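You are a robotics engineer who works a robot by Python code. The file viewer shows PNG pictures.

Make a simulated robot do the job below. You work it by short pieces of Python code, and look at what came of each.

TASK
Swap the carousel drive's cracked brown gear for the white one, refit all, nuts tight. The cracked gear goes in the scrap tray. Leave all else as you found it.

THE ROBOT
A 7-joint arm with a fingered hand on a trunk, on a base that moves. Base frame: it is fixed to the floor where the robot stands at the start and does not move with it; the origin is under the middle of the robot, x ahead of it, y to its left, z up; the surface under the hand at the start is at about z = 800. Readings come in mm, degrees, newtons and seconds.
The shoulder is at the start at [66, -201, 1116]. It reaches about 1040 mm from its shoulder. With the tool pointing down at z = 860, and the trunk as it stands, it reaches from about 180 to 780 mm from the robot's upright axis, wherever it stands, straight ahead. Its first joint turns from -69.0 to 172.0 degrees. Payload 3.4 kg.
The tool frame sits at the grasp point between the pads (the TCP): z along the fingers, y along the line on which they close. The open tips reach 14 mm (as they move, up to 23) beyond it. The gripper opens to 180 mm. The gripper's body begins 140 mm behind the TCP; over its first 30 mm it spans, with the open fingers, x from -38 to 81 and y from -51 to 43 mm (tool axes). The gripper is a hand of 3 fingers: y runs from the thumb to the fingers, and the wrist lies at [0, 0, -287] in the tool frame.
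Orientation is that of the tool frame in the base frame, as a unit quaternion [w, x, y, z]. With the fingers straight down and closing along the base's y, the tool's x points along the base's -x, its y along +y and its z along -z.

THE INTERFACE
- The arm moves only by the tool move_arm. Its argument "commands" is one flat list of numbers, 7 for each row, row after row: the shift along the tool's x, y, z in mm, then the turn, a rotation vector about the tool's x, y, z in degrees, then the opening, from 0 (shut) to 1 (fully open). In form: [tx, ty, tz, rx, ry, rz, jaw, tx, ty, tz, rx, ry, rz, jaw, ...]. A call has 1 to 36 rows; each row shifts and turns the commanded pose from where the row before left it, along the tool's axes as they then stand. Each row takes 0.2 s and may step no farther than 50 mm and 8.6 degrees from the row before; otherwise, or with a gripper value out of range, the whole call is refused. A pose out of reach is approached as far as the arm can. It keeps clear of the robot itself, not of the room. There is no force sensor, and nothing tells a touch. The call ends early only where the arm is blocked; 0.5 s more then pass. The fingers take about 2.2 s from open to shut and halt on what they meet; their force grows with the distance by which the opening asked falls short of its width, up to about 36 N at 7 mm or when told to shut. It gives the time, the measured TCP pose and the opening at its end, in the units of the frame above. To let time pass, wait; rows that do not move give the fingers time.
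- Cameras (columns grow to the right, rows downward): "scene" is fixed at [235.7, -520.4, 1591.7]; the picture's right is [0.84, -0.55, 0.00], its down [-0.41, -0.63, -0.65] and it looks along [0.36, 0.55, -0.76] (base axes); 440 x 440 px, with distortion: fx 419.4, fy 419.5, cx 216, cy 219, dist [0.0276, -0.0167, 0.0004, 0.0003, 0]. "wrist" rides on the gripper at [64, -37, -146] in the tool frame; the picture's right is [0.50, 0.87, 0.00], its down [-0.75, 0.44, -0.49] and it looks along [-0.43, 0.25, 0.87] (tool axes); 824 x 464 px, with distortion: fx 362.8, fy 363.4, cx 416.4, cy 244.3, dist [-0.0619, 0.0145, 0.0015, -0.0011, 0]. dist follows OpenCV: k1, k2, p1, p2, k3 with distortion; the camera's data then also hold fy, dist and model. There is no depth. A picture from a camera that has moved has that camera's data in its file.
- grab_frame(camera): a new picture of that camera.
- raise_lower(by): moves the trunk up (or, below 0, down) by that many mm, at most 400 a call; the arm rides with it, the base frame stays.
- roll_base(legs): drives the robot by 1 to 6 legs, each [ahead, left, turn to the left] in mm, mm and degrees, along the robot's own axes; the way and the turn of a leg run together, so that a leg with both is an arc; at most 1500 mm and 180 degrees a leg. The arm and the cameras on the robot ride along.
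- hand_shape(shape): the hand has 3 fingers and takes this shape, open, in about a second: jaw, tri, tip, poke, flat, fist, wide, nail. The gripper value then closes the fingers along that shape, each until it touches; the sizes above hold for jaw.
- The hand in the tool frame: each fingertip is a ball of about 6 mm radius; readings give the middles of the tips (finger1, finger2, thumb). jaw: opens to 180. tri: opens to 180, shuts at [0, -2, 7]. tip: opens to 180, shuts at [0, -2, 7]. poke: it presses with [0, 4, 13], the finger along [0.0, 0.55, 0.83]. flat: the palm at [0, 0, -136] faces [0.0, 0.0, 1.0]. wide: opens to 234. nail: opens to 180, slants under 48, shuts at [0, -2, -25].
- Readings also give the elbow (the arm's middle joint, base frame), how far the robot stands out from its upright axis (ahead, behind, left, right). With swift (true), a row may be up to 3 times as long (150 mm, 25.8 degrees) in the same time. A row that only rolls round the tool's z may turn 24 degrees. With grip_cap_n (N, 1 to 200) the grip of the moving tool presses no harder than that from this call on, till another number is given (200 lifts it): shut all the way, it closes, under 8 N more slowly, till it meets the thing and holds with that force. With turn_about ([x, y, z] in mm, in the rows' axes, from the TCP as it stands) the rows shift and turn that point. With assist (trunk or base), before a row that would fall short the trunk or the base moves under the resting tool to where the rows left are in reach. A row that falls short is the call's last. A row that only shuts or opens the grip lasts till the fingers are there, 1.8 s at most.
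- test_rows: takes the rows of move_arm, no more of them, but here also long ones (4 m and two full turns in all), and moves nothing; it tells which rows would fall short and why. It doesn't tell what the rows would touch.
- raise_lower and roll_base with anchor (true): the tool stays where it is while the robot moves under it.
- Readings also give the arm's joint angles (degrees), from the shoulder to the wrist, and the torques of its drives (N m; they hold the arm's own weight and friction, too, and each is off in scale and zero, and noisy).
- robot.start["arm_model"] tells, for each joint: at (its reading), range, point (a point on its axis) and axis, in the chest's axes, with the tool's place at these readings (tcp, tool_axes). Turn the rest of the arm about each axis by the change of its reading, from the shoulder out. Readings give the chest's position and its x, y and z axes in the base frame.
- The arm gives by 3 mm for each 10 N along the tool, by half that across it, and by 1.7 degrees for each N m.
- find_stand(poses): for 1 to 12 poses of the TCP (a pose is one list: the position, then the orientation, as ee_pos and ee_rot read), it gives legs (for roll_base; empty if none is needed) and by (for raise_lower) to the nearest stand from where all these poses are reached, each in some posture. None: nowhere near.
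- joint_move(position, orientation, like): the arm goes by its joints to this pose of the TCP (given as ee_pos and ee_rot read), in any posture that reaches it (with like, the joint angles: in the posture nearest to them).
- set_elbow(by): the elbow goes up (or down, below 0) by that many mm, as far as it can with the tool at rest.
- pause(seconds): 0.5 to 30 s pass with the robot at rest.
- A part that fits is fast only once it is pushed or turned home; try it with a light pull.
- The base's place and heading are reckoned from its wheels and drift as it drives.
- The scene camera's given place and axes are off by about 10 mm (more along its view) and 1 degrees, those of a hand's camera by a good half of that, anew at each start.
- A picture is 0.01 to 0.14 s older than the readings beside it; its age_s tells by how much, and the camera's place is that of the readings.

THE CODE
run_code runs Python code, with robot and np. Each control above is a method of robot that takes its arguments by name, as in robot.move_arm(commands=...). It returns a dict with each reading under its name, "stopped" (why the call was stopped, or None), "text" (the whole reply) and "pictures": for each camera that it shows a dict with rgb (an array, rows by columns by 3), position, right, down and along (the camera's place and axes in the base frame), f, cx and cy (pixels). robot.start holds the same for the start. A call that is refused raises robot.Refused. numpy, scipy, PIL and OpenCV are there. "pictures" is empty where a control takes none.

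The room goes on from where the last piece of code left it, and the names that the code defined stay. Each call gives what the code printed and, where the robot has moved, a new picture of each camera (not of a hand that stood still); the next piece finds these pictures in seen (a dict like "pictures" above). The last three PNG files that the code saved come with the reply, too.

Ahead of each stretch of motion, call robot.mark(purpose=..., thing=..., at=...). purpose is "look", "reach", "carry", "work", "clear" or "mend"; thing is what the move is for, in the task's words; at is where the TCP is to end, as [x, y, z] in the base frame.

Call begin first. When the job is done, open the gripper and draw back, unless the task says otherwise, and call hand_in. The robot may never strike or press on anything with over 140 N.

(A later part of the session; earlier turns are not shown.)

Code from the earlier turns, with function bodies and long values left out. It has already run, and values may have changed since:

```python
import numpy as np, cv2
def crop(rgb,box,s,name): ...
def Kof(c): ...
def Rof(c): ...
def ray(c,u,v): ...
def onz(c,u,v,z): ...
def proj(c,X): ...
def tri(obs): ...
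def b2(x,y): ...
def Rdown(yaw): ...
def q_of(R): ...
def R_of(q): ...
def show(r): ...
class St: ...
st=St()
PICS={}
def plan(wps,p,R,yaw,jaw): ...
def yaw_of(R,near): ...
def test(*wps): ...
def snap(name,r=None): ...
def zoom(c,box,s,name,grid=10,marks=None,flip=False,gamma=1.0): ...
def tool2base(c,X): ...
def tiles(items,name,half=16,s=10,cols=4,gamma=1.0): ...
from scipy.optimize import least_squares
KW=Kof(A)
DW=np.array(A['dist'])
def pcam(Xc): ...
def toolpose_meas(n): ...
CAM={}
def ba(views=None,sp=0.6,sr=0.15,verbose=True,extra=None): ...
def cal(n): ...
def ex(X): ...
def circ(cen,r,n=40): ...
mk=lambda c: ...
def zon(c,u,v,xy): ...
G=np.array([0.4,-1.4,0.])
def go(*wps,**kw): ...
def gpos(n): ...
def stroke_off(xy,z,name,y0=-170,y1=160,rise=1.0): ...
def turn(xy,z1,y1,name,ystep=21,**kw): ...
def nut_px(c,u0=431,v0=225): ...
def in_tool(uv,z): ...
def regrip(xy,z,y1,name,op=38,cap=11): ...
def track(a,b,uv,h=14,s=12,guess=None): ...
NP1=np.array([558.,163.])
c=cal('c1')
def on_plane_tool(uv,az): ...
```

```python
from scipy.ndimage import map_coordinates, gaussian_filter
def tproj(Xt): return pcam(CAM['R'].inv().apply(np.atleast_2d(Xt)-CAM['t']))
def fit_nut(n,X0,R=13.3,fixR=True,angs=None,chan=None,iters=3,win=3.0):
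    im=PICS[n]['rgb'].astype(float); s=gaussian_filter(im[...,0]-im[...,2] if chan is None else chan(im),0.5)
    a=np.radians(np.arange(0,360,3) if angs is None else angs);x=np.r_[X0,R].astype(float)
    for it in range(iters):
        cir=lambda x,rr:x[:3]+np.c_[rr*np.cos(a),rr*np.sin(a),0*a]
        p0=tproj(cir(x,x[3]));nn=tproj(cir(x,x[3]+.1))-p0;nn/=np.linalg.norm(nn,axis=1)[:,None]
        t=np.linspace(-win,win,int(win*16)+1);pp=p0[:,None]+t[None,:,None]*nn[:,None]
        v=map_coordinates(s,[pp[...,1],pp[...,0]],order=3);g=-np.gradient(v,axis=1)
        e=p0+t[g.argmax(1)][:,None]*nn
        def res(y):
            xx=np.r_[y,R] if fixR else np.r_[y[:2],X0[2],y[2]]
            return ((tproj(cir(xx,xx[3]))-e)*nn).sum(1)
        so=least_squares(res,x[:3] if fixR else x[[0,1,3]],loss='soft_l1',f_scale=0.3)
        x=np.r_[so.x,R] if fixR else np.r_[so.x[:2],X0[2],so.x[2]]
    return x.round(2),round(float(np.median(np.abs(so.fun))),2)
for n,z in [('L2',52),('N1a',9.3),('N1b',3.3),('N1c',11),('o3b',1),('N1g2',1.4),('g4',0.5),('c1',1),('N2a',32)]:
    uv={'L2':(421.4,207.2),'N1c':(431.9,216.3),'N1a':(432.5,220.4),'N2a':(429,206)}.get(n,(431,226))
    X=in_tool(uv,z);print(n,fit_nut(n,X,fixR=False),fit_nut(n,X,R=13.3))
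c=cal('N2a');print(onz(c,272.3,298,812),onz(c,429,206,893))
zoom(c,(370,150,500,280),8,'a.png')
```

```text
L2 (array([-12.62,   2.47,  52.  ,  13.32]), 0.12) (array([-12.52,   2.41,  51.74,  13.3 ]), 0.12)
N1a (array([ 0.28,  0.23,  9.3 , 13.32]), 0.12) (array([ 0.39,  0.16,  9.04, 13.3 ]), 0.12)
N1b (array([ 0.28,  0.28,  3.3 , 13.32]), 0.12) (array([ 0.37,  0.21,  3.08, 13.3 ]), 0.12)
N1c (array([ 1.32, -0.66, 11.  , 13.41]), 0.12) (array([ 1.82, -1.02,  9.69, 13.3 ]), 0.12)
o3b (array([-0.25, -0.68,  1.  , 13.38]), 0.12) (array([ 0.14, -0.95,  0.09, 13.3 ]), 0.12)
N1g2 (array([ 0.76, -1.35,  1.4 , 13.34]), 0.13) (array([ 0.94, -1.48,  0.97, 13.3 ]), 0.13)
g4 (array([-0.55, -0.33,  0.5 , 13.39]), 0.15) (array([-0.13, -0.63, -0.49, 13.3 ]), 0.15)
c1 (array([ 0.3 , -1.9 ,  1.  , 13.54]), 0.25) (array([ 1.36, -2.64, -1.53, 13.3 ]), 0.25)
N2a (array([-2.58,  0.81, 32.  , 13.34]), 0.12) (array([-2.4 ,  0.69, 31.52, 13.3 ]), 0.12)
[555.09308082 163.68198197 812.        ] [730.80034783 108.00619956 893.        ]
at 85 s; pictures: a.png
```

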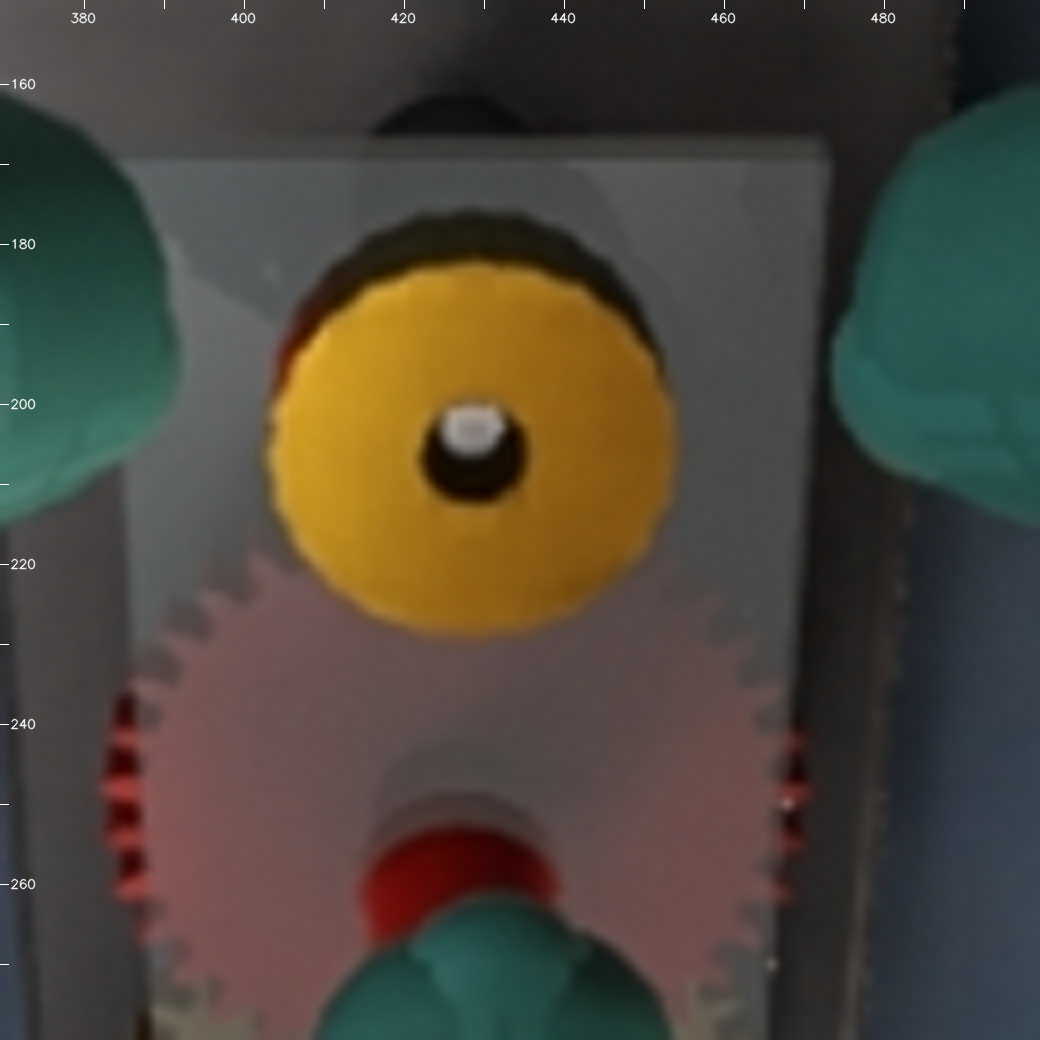

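```python
N2=np.array([730.1,107.8])
robot.mark(purpose='reach',thing='far nut',at=[*N2,896])
r=go(dict(p=[*N2,916],yaw=-150,open=36),dict(p=[*N2,900],step=8),name='N2b')
print(fit_nut('N2b',[0.4,-1.4,7],R=13.33))
zoom(PICS['N2b'],(330,150,530,340),6,'a.png')
```

```text
[N2b] t=87.2 stop=None cmd=[730.1 107.8 900. ] yaw=-150.0 | pos=[732.2, 107.8, 900.5] yaw=-150.0 tilt=[0.11 0.03] open=36.6
   tips [[21.6, 12.1, 7.6], [-20.8, 12.3, 7.0], [-0.2, -23.8, 6.9]] 
   q [88.8, 61.7, -68.7, 101.9, 88.2, -103.7, 133.6] tau [15.6, 3.27, 11.95, 1.4, -0.94, 0.46, 0.19] elbow [532.1, -195.9, 1108.8]
(array([-0.13, -1.71,  7.49, 13.33]), 0.13)
at 87 s; pictures: scene, wrist, a.png
```

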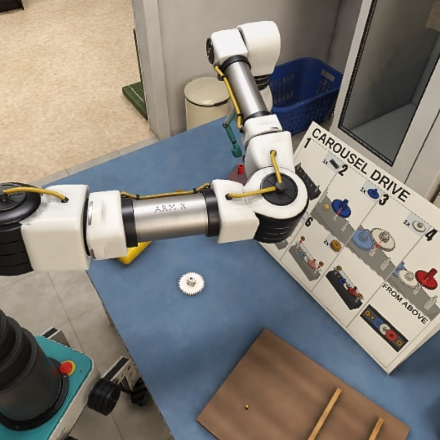

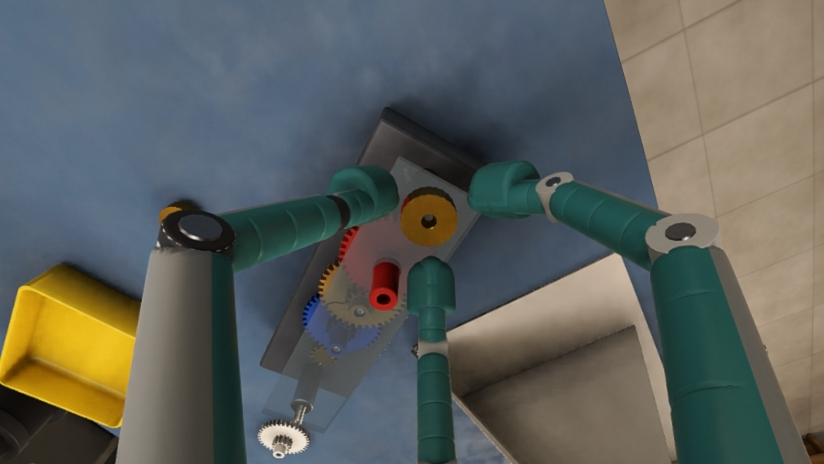

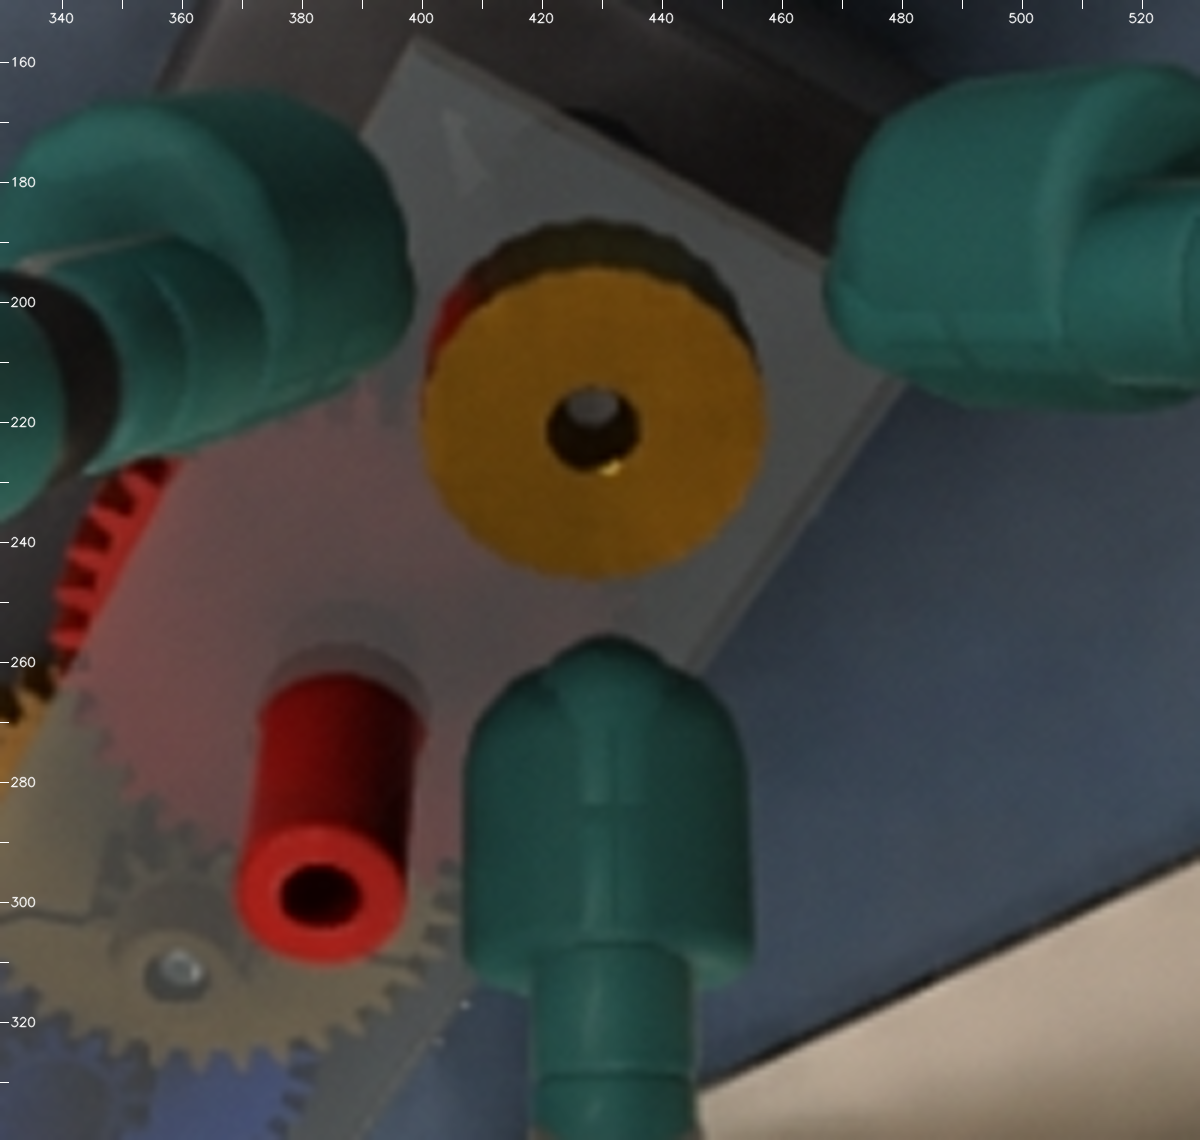

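```python
N2=np.array([729.6,107.8])
r=go(dict(p=[*N2,895.2],yaw=-153,open=34,step=3),dict(open=0),name='N2g',grip_cap_n=15)
print(fit_nut('N2g',[0.4,-1.4,2.5],R=13.33))
robot.mark(purpose='work',thing='far nut',at=[*N2,895.2])
if 19<r['opening']<26:
    r=go(dict(yaw=-120,ystep=7),name='N2t0')
tiles([(n,PICS[n],431,234) for n in ['N2g','N2t0'] if n in PICS],'b.png',half=80,s=4,cols=2,gamma=0.7)
```

```text
[N2g] t=89.6 stop=None cmd=[729.6 107.8 895.2] yaw=-153.0 | pos=[732.2, 107.2, 896.0] yaw=-153.2 tilt=[-0.06 -0.25] open=25.6
   tips [[13.2, 7.1, 7.0], [-12.6, 8.2, 6.4], [-0.3, -19.5, 5.5]] 
   q [88.3, 61.8, -68.9, 102.2, 87.5, -103.4, 136.7] tau [16.1, 2.94, 12.63, 1.52, -0.8, 0.14, 0.14] elbow [530.3, -193.5, 1106.7]
(array([-0.69, -1.9 ,  2.52, 13.33]), 0.25)
[N2t0] t=91.2 stop=None cmd=[729.6 107.8 895.2] yaw=-120.0 | pos=[733.0, 107.9, 895.3] yaw=-120.0 tilt=[ 0.06 -0.1 ] open=25.8
   tips [[12.8, 6.7, 6.5], [-12.6, 8.2, 6.4], [-0.3, -17.5, 6.4]] 
   q [87.7, 61.5, -68.0, 101.9, 87.4, -103.7, 103.4] tau [15.41, 3.99, 12.04, 0.88, -0.93, -0.48, 0.12] elbow [536.8, -191.9, 1103.4]
at 91 s; pictures: scene, wrist, b.png
```

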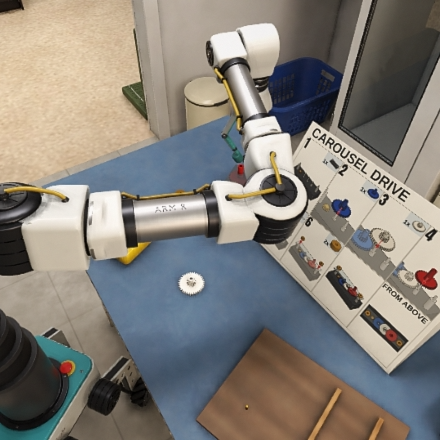

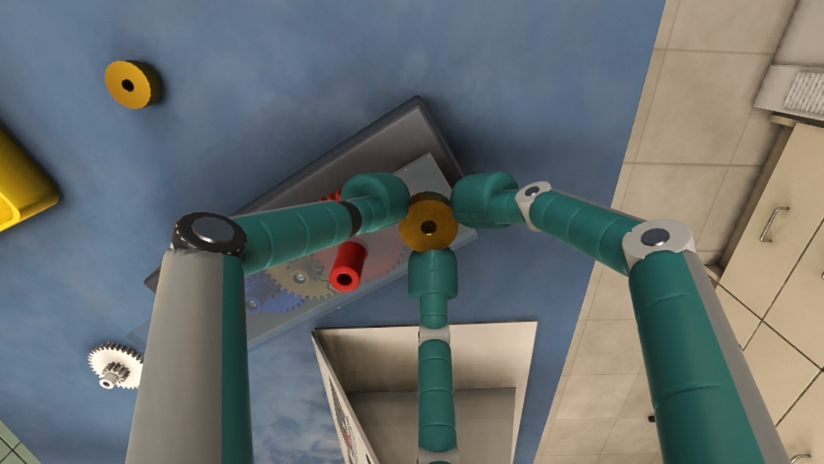

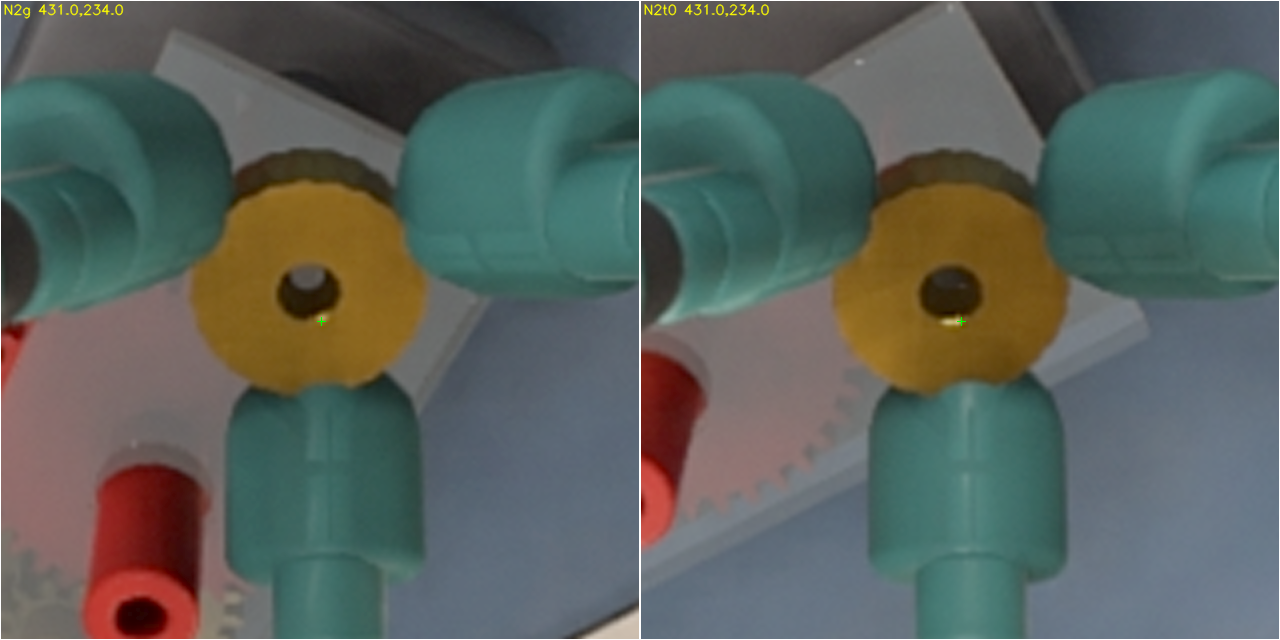

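```python
r=go(dict(yaw=-88,ystep=11),name='N2t1')
for n,uv in [('N2b',(383.2,298.8)),('N2t0',(344.5,279.5))]:
    c=cal(n);X=onz(c,*uv,901);print(n,X,np.degrees(np.arctan2(*(c['tp']+c['tR'].apply([0,-1.7,0])-X)[1::-1])))
zoom(PICS['N2t1'],(280,130,530,320),5,'a.png',gamma=0.8)
```

```text
[N2t1] t=92.4 stop=None cmd=[729.6 107.8 895.2] yaw=-88.0 | pos=[732.6, 107.0, 894.7] yaw=-87.9 tilt=[0.16 0.  ] open=24.7
   tips [[11.1, 9.1, 7.0], [-10.8, 8.3, 6.2], [0.1, -19.1, 5.8]] 
   q [88.0, 61.6, -68.7, 101.7, 87.5, -103.2, 71.2] tau [14.46, 3.1, 11.4, 1.49, -0.22, -0.43, 0.09] elbow [530.2, -192.4, 1106.6]
N2b [692.1582179   86.24350426 901.        ] 30.25409529585204
N2t0 [691.75976545  85.07865069 901.        ] 31.285010107549454
at 92 s; pictures: scene, wrist, a.png
```

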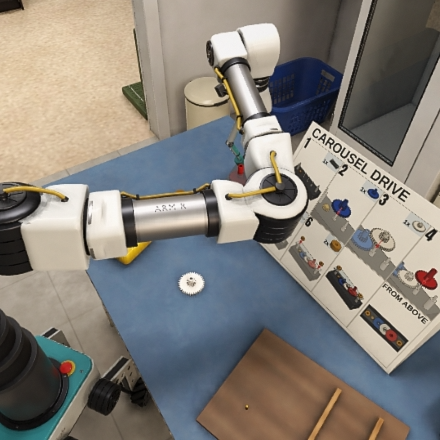

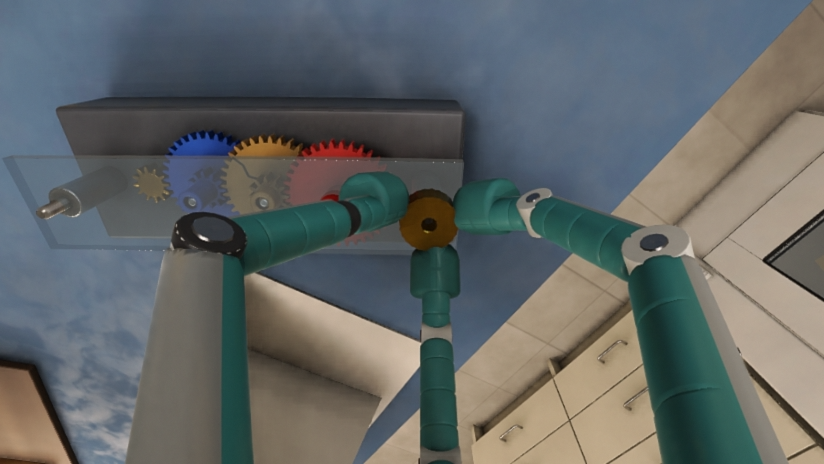

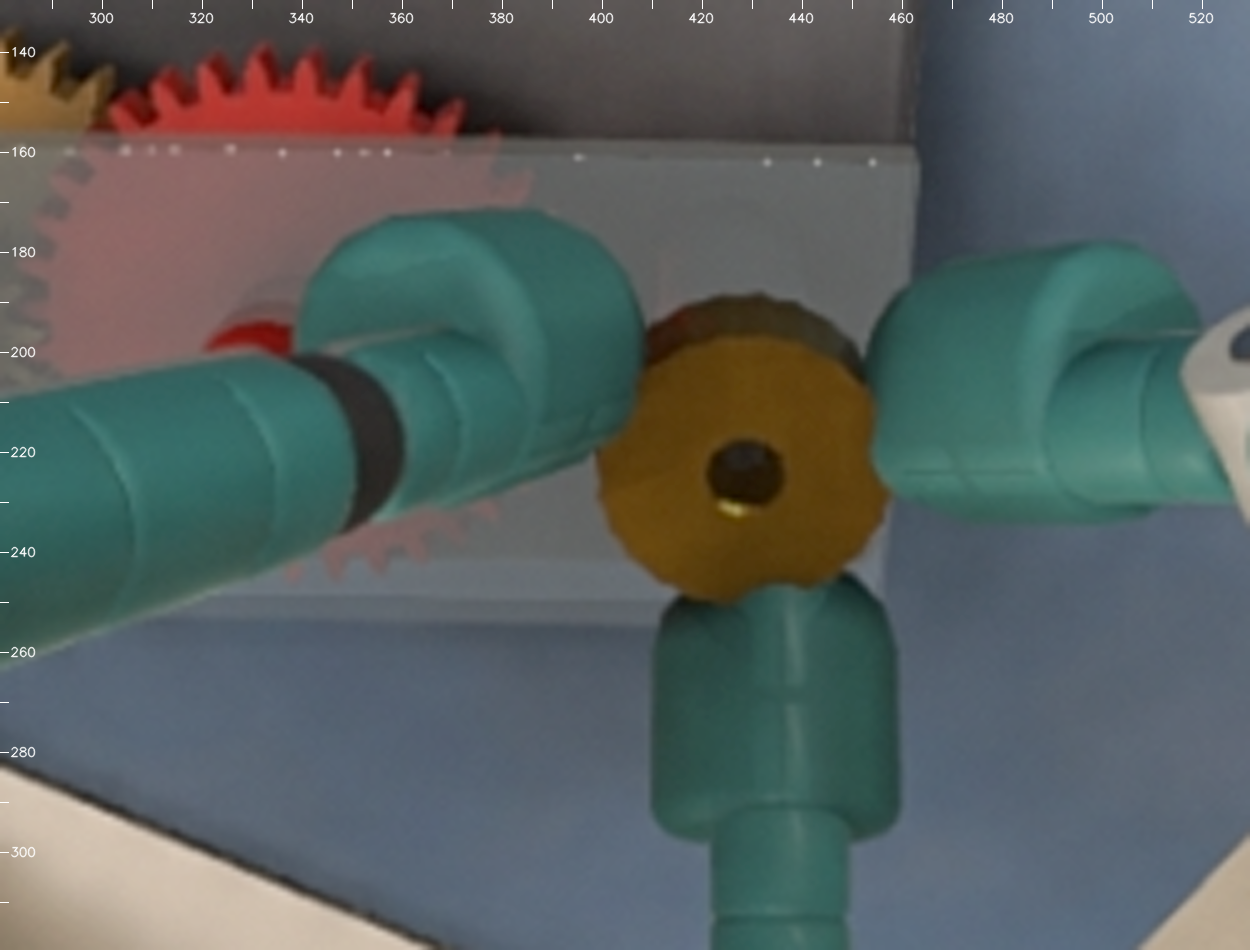

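```python
zoom(PICS['N2t1'],(0,140,140,260),9,'a.png',gamma=0.8)
zoom(PICS['N2b'],(255,350,345,464),10,'b.png',gamma=0.7)
zoom(PICS['N1r2'],(0,0,200,140),6,'c.png')
```

```text
at 92 s; pictures: a.png, b.png, c.png
```

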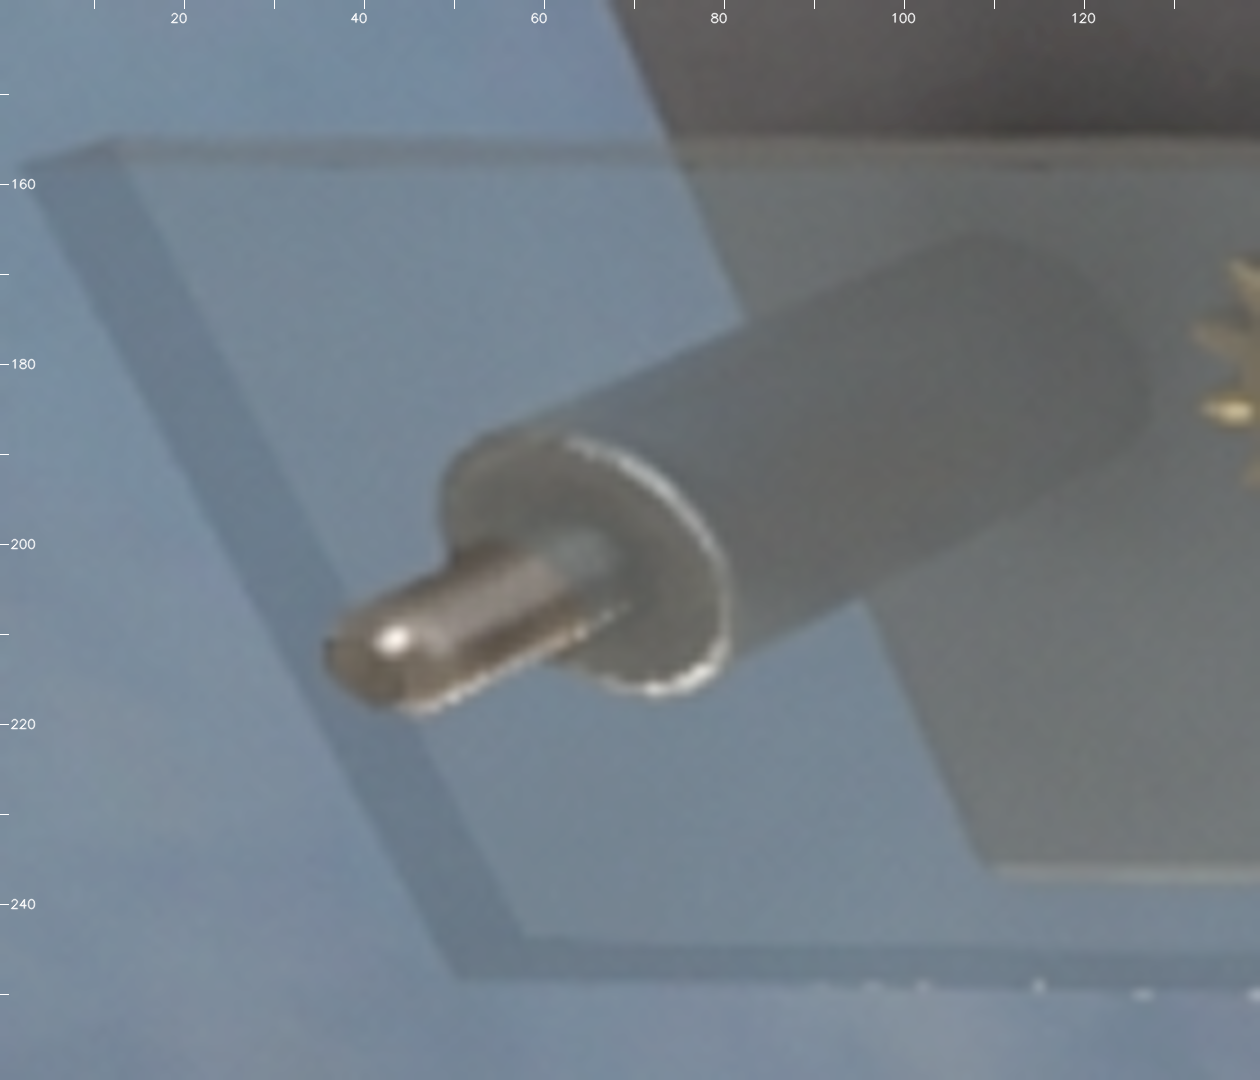

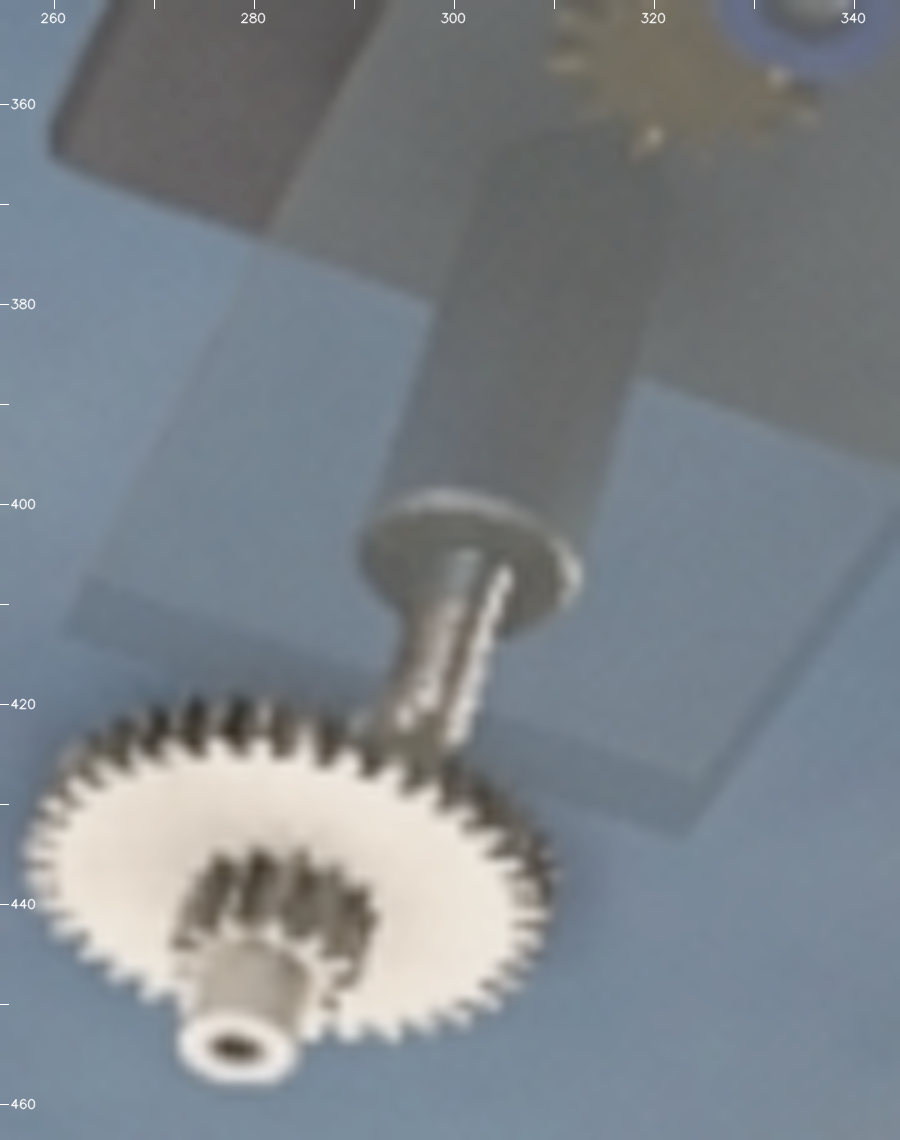

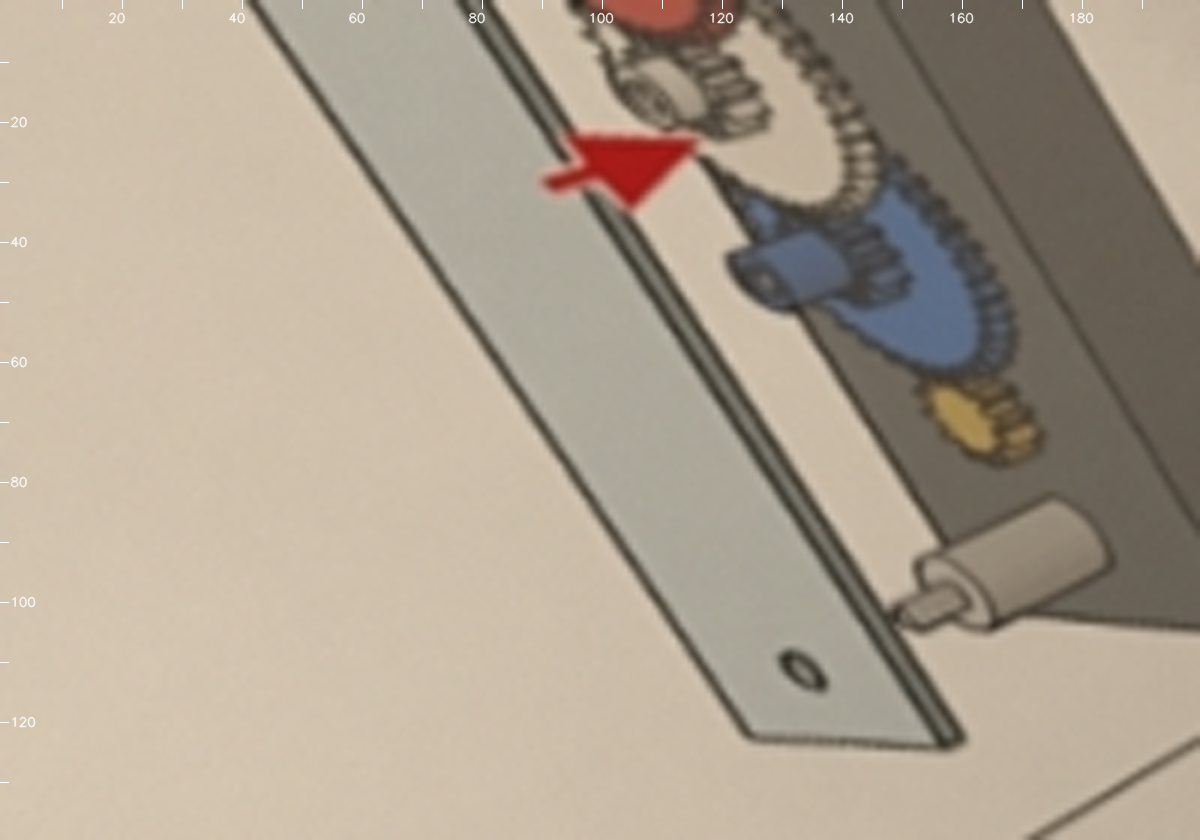

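```python
for n,uv in [('N2a',(272.3,298)),('N2t0',(127,84.5))]:
    X=in_tool(uv,PICS[n]['ee_pos'][2]-812);x,e=fit_nut(n,X,R=13.33);c=cal(n);print(n,x,e,(c['tR'].apply(x[:3])+c['tp']).round(1))
print(tri([(cal('N2a'),272.3,298),(cal('N2t0'),127.3,85)]))
print('nut2',[(cal(n)['tR'].apply(fit_nut(n,[0,-1.5,z],R=13.33)[0][:3])+cal(n)['tp']).round(1) for n,z in [('N2b',7.5),('N2g',2.5),('N2t1',2.5)]])
for n in ['d1','d2','d3','d4']: print(n,cal(n)['tp'].round(1),fit_nut(n,[0,-2,0.5],R=13.33))
tiles([(n,PICS[n],431,220) for n in ['d2','d3','d4','N2t1']],'b.png',half=80,s=4,cols=2,gamma=0.6)
```

```text
N2a [-177.55  -55.26  112.61   13.33] 0.12 [555.5 164.4 812.5]
N2t0 [ -41.17 -181.27   81.94   13.33] 0.12 [554.8 162.9 813.3]
(array([554.02579685, 163.232147  , 811.55823755]), [array([0.3, 0.7]), array([ 0.7, -0.9])])
nut2 [array([730.5, 108.6, 892.6]), array([730.8, 108.6, 893. ]), array([731.1, 107.2, 892.1])]
d1 [559.5 165.1 820.8] (array([ 0.82, -2.66, -0.91, 13.33]), 0.13)
d2 [559.5 165.4 815.3] (array([ 0.91, -2.88, -1.11, 13.33]), 0.13)
d3 [559.4 165.5 814.7] (array([ 0.83, -2.8 , -1.06, 13.33]), 0.13)
d4 [559.3 165.1 813.9] (array([ 0.29, -3.24, -1.2 , 13.33]), 0.24)
at 92 s; pictures: b.png
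```

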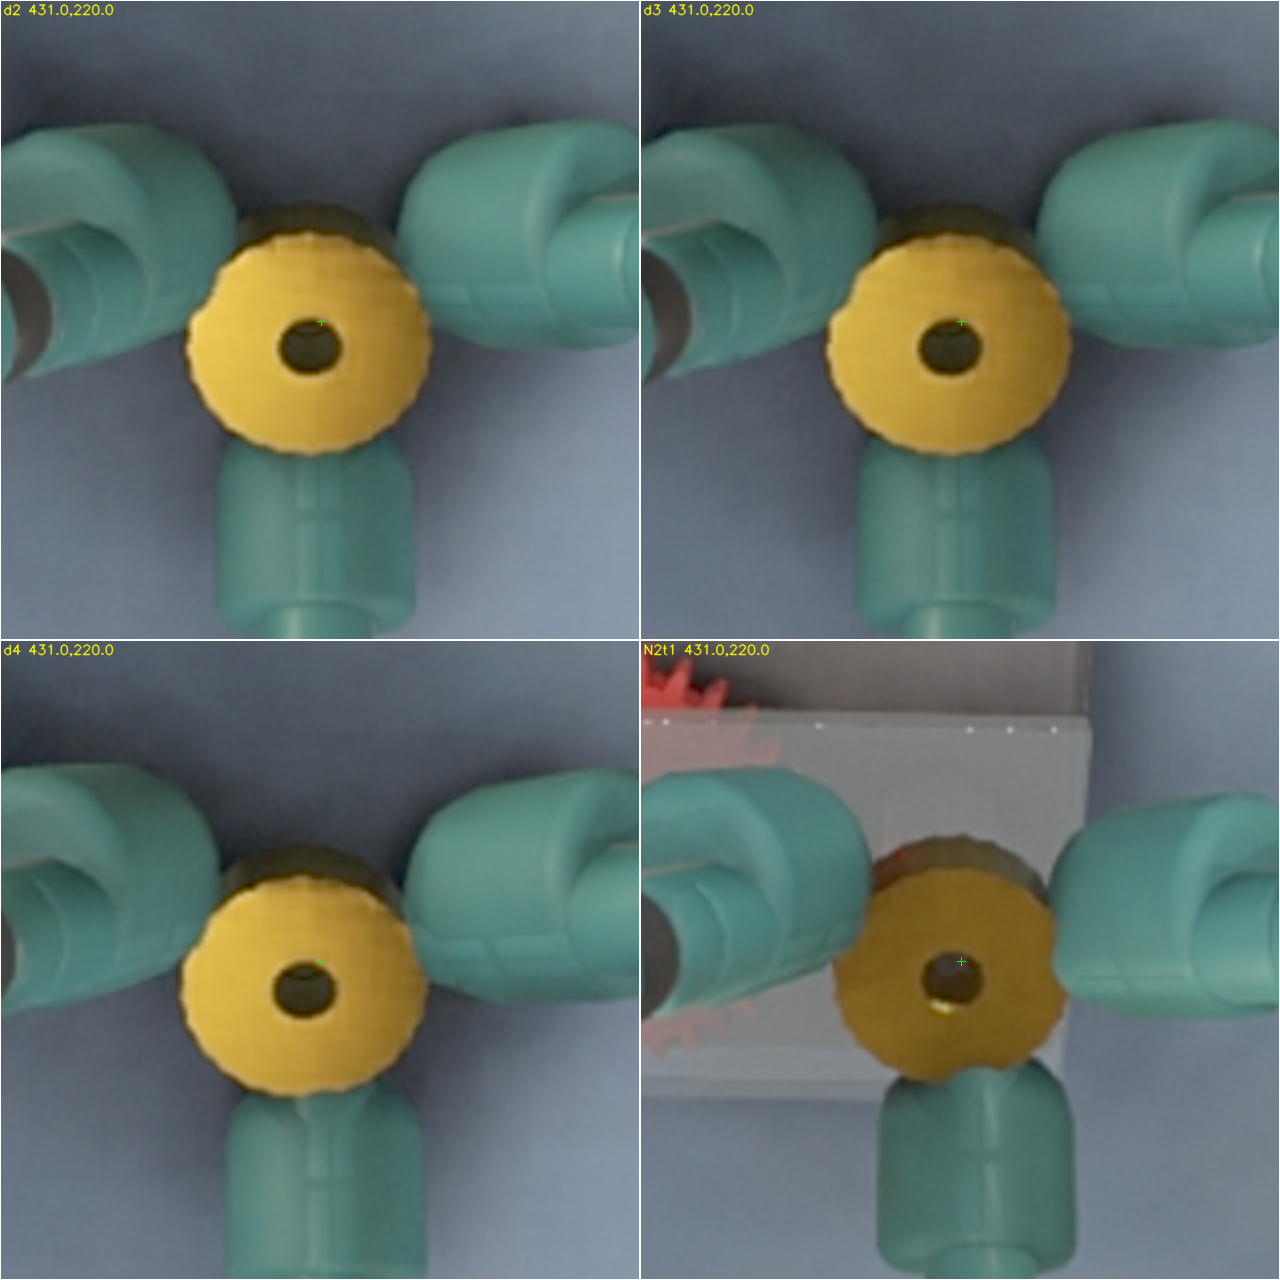

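```python
def setG(g):
    global G
    g=np.array(g,float); st.p=st.p+st.R.apply(g-G); G=g
N2=np.array([729.3,107.8])
robot.mark(purpose='work',thing='far nut',at=[*N2,903.5])
r=go(dict(open=34),name='x0',quiet=True)
print(fit_nut('x0',[0,-1.5,2.5],R=13.33))
setG([0.1,-0.1,0])
r=go(dict(p=[*N2,911],yaw=-96,step=9),dict(yaw=-183,ystep=22,open=9,jnow=True),name='x1')
zoom(PICS['x1'],(330,150,530,340),6,'a.png',gamma=0.8)
```

```text
(array([ 1.  , -2.04,  1.58, 13.33]), 0.13)
[x1] t=95.9 stop=None cmd=[729.3 107.8 911. ] yaw=-183.0 | pos=[730.2, 107.0, 912.3] yaw=-182.9 tilt=[0.01 0.23] open=10.0
   tips [[9.6, 5.6, 6.8], [-9.2, 5.2, 7.3], [-0.7, -11.6, 7.4]] 
   q [89.0, 61.3, -67.7, 101.5, 88.5, -105.1, 166.6] tau [15.51, 3.26, 12.25, 1.29, -0.75, 0.47, 0.16] elbow [531.3, -192.4, 1111.0]
at 96 s; pictures: scene, wrist, a.png
```

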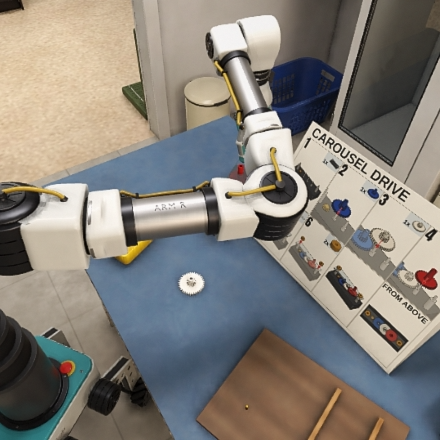

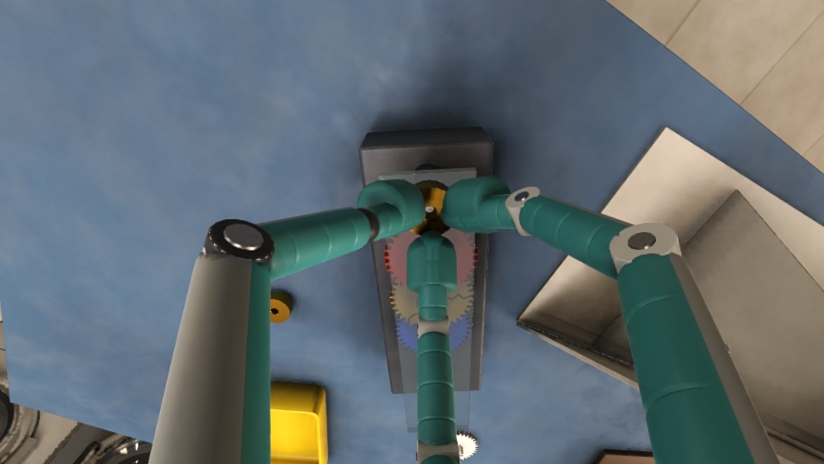

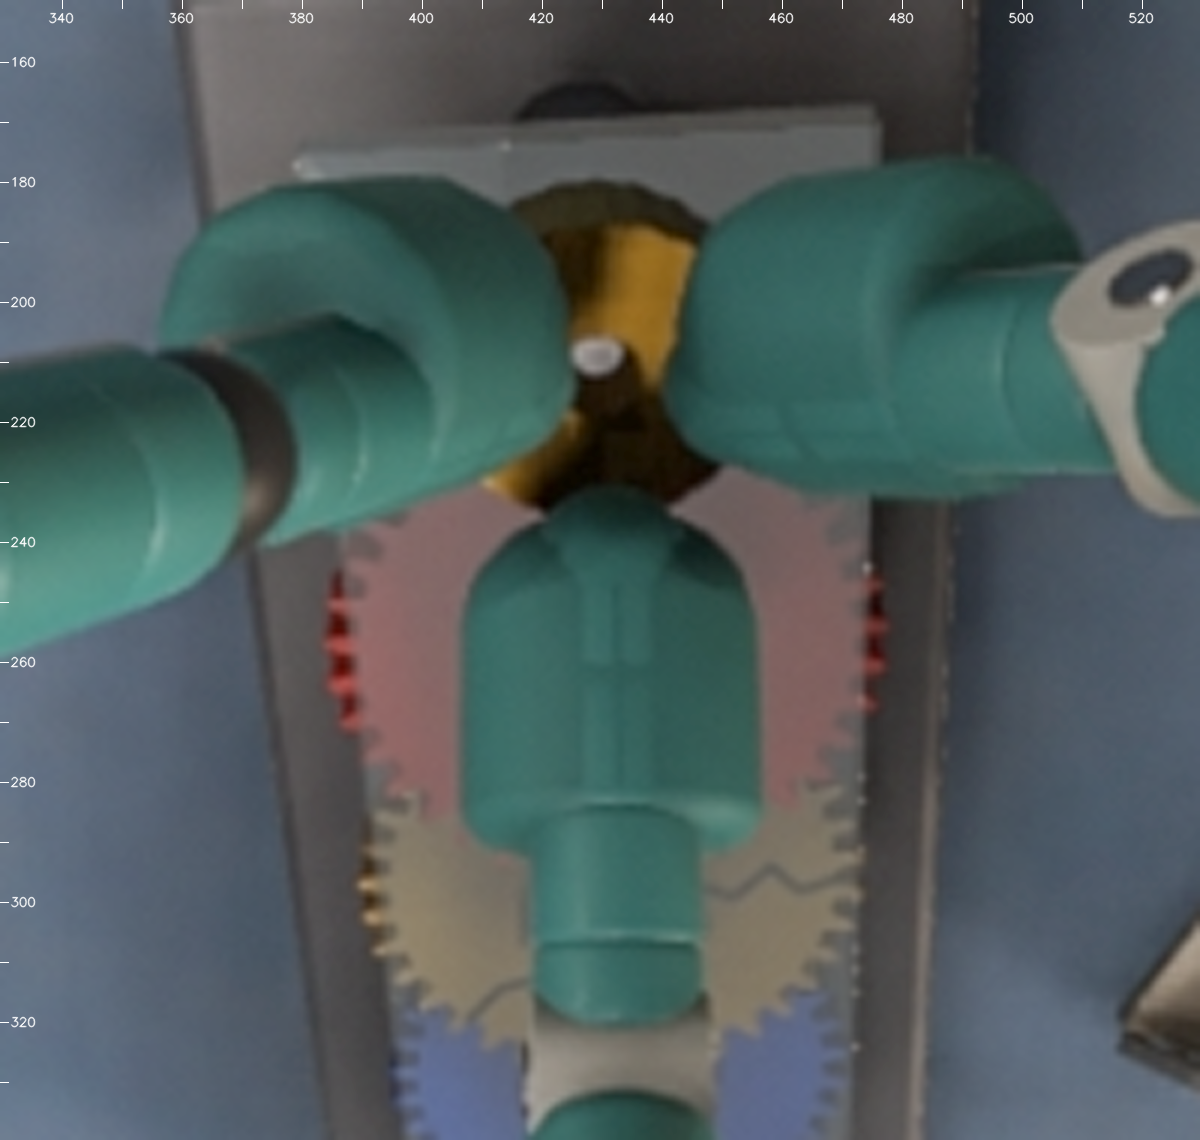

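```python
print(in_tool((430,212.8),18.3))
r=go(dict(p=[*N2,903.8],step=4),name='f0')
r=go(dict(yaw=-70,ystep=17),name='f0b')
tiles([(n,PICS[n],431,220) for n in ['f0','f0b']],'b.png',half=45,s=7,cols=2,gamma=0.6)
```

```text
[-0.24977829 -0.3123427  18.3       ]
[f0] t=96.7 stop=None cmd=[729.3 107.8 903.8] yaw=-183.0 | pos=[731.5, 107.9, 907.6] yaw=-183.1 tilt=[ 0.23 -0.12] open=10.6
   tips [[9.6, 5.6, 6.8], [-9.2, 5.2, 7.3], [-0.7, -11.6, 7.4]] 
   q [88.5, 61.4, -67.7, 101.6, 88.0, -104.5, 166.6] tau [11.86, 3.02, 9.28, 1.41, -0.13, 0.21, 0.07] elbow [533.4, -194.2, 1111.1]
[f0b] t=98.9 stop=None cmd=[729.3 107.8 903.8] yaw=-70.0 | pos=[729.8, 108.1, 906.9] yaw=-70.0 tilt=[ 0.09 -0.07] open=8.9
   tips [[8.8, 5.3, 7.0], [-9.2, 5.2, 7.3], [-0.7, -11.6, 7.4]] 
   q [90.3, 61.6, -69.3, 101.7, 88.7, -104.1, 53.7] tau [11.58, 2.23, 9.16, 1.09, -0.38, 0.49, 0.11] elbow [532.4, -192.9, 1111.5]
at 99 s; pictures: scene, wrist, b.png
```

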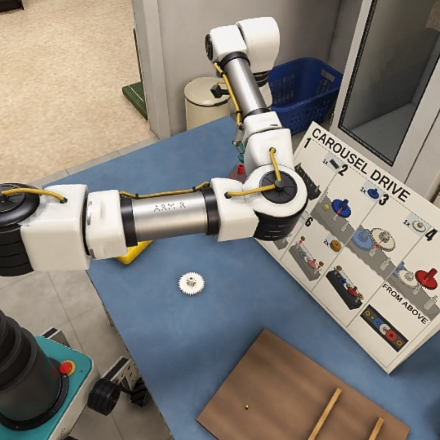

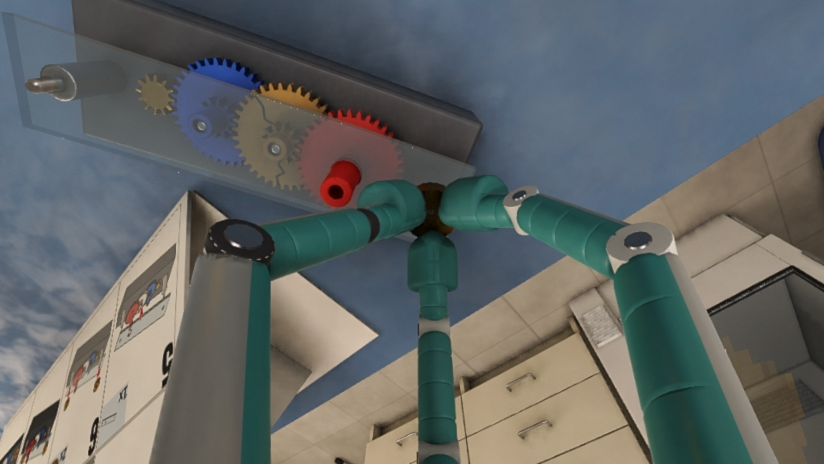

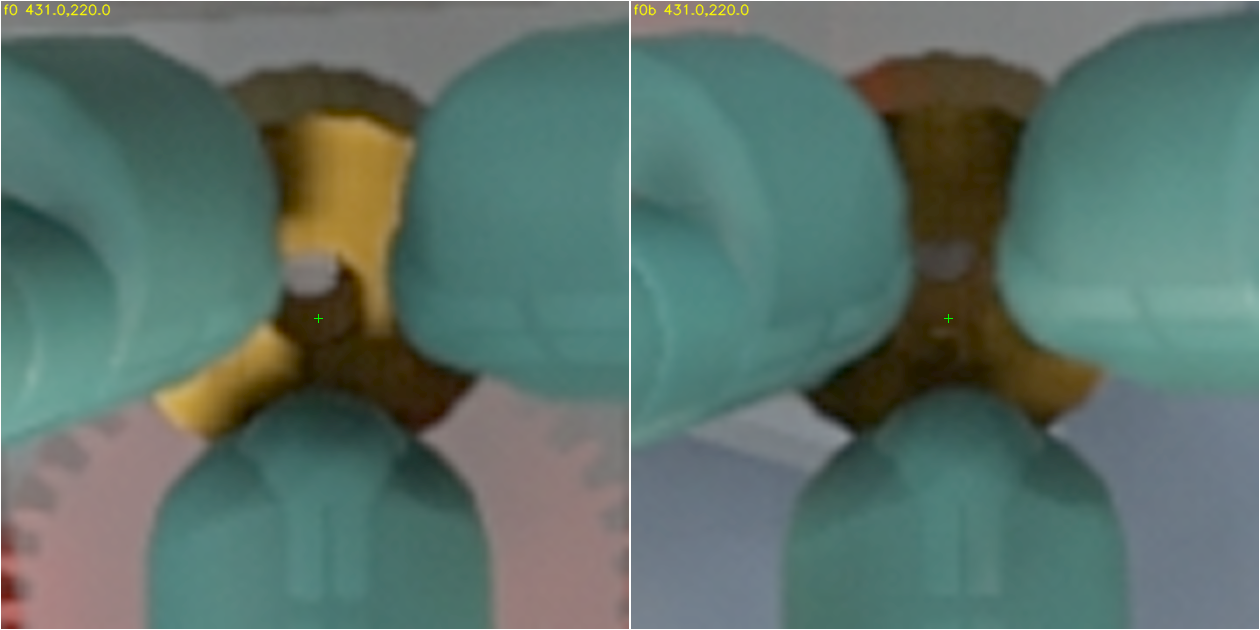

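```python
r=go(dict(p=[*N2,905],yaw=-62),dict(yaw=148,ystep=21),name='f1')
r=go(dict(p=[*N2,912],step=8),dict(yaw=-183,ystep=23.7),name='x2')
tiles([(n,PICS[n],431,212) for n in ['x1','x2']],'b.png',half=36,s=9,cols=2,gamma=0.6)
```

```text
[f1] t=101.8 stop=None cmd=[729.3 107.8 905. ] yaw=148.0 | pos=[730.9, 109.7, 906.5] yaw=147.7 tilt=[ 0.47 -0.02] open=9.0
   tips [[8.1, 6.7, 7.7], [-8.8, 5.8, 7.2], [-0.7, -11.6, 7.4]] 
   q [90.4, 61.7, -69.9, 101.6, 89.0, -103.6, -164.2] tau [13.64, 2.45, 10.1, 0.45, -0.97, 0.08, 0.13] elbow [530.8, -192.4, 1112.6]
[x2] t=105.4 stop=None cmd=[729.3 107.8 912. ] yaw=-183.0 | pos=[731.0, 108.6, 910.7] yaw=-182.9 tilt=[0.   0.11] open=8.4
   tips [[9.4, 4.9, 8.7], [-8.8, 6.1, 7.3], [-0.7, -11.6, 7.4]] 
   q [88.9, 61.1, -67.4, 101.6, 88.4, -105.4, 166.6] tau [15.27, 2.15, 12.13, 1.49, -0.92, 0.26, 0.19] elbow [535.0, -189.3, 1110.4]
at 105 s; pictures: scene, wrist, b.png
```

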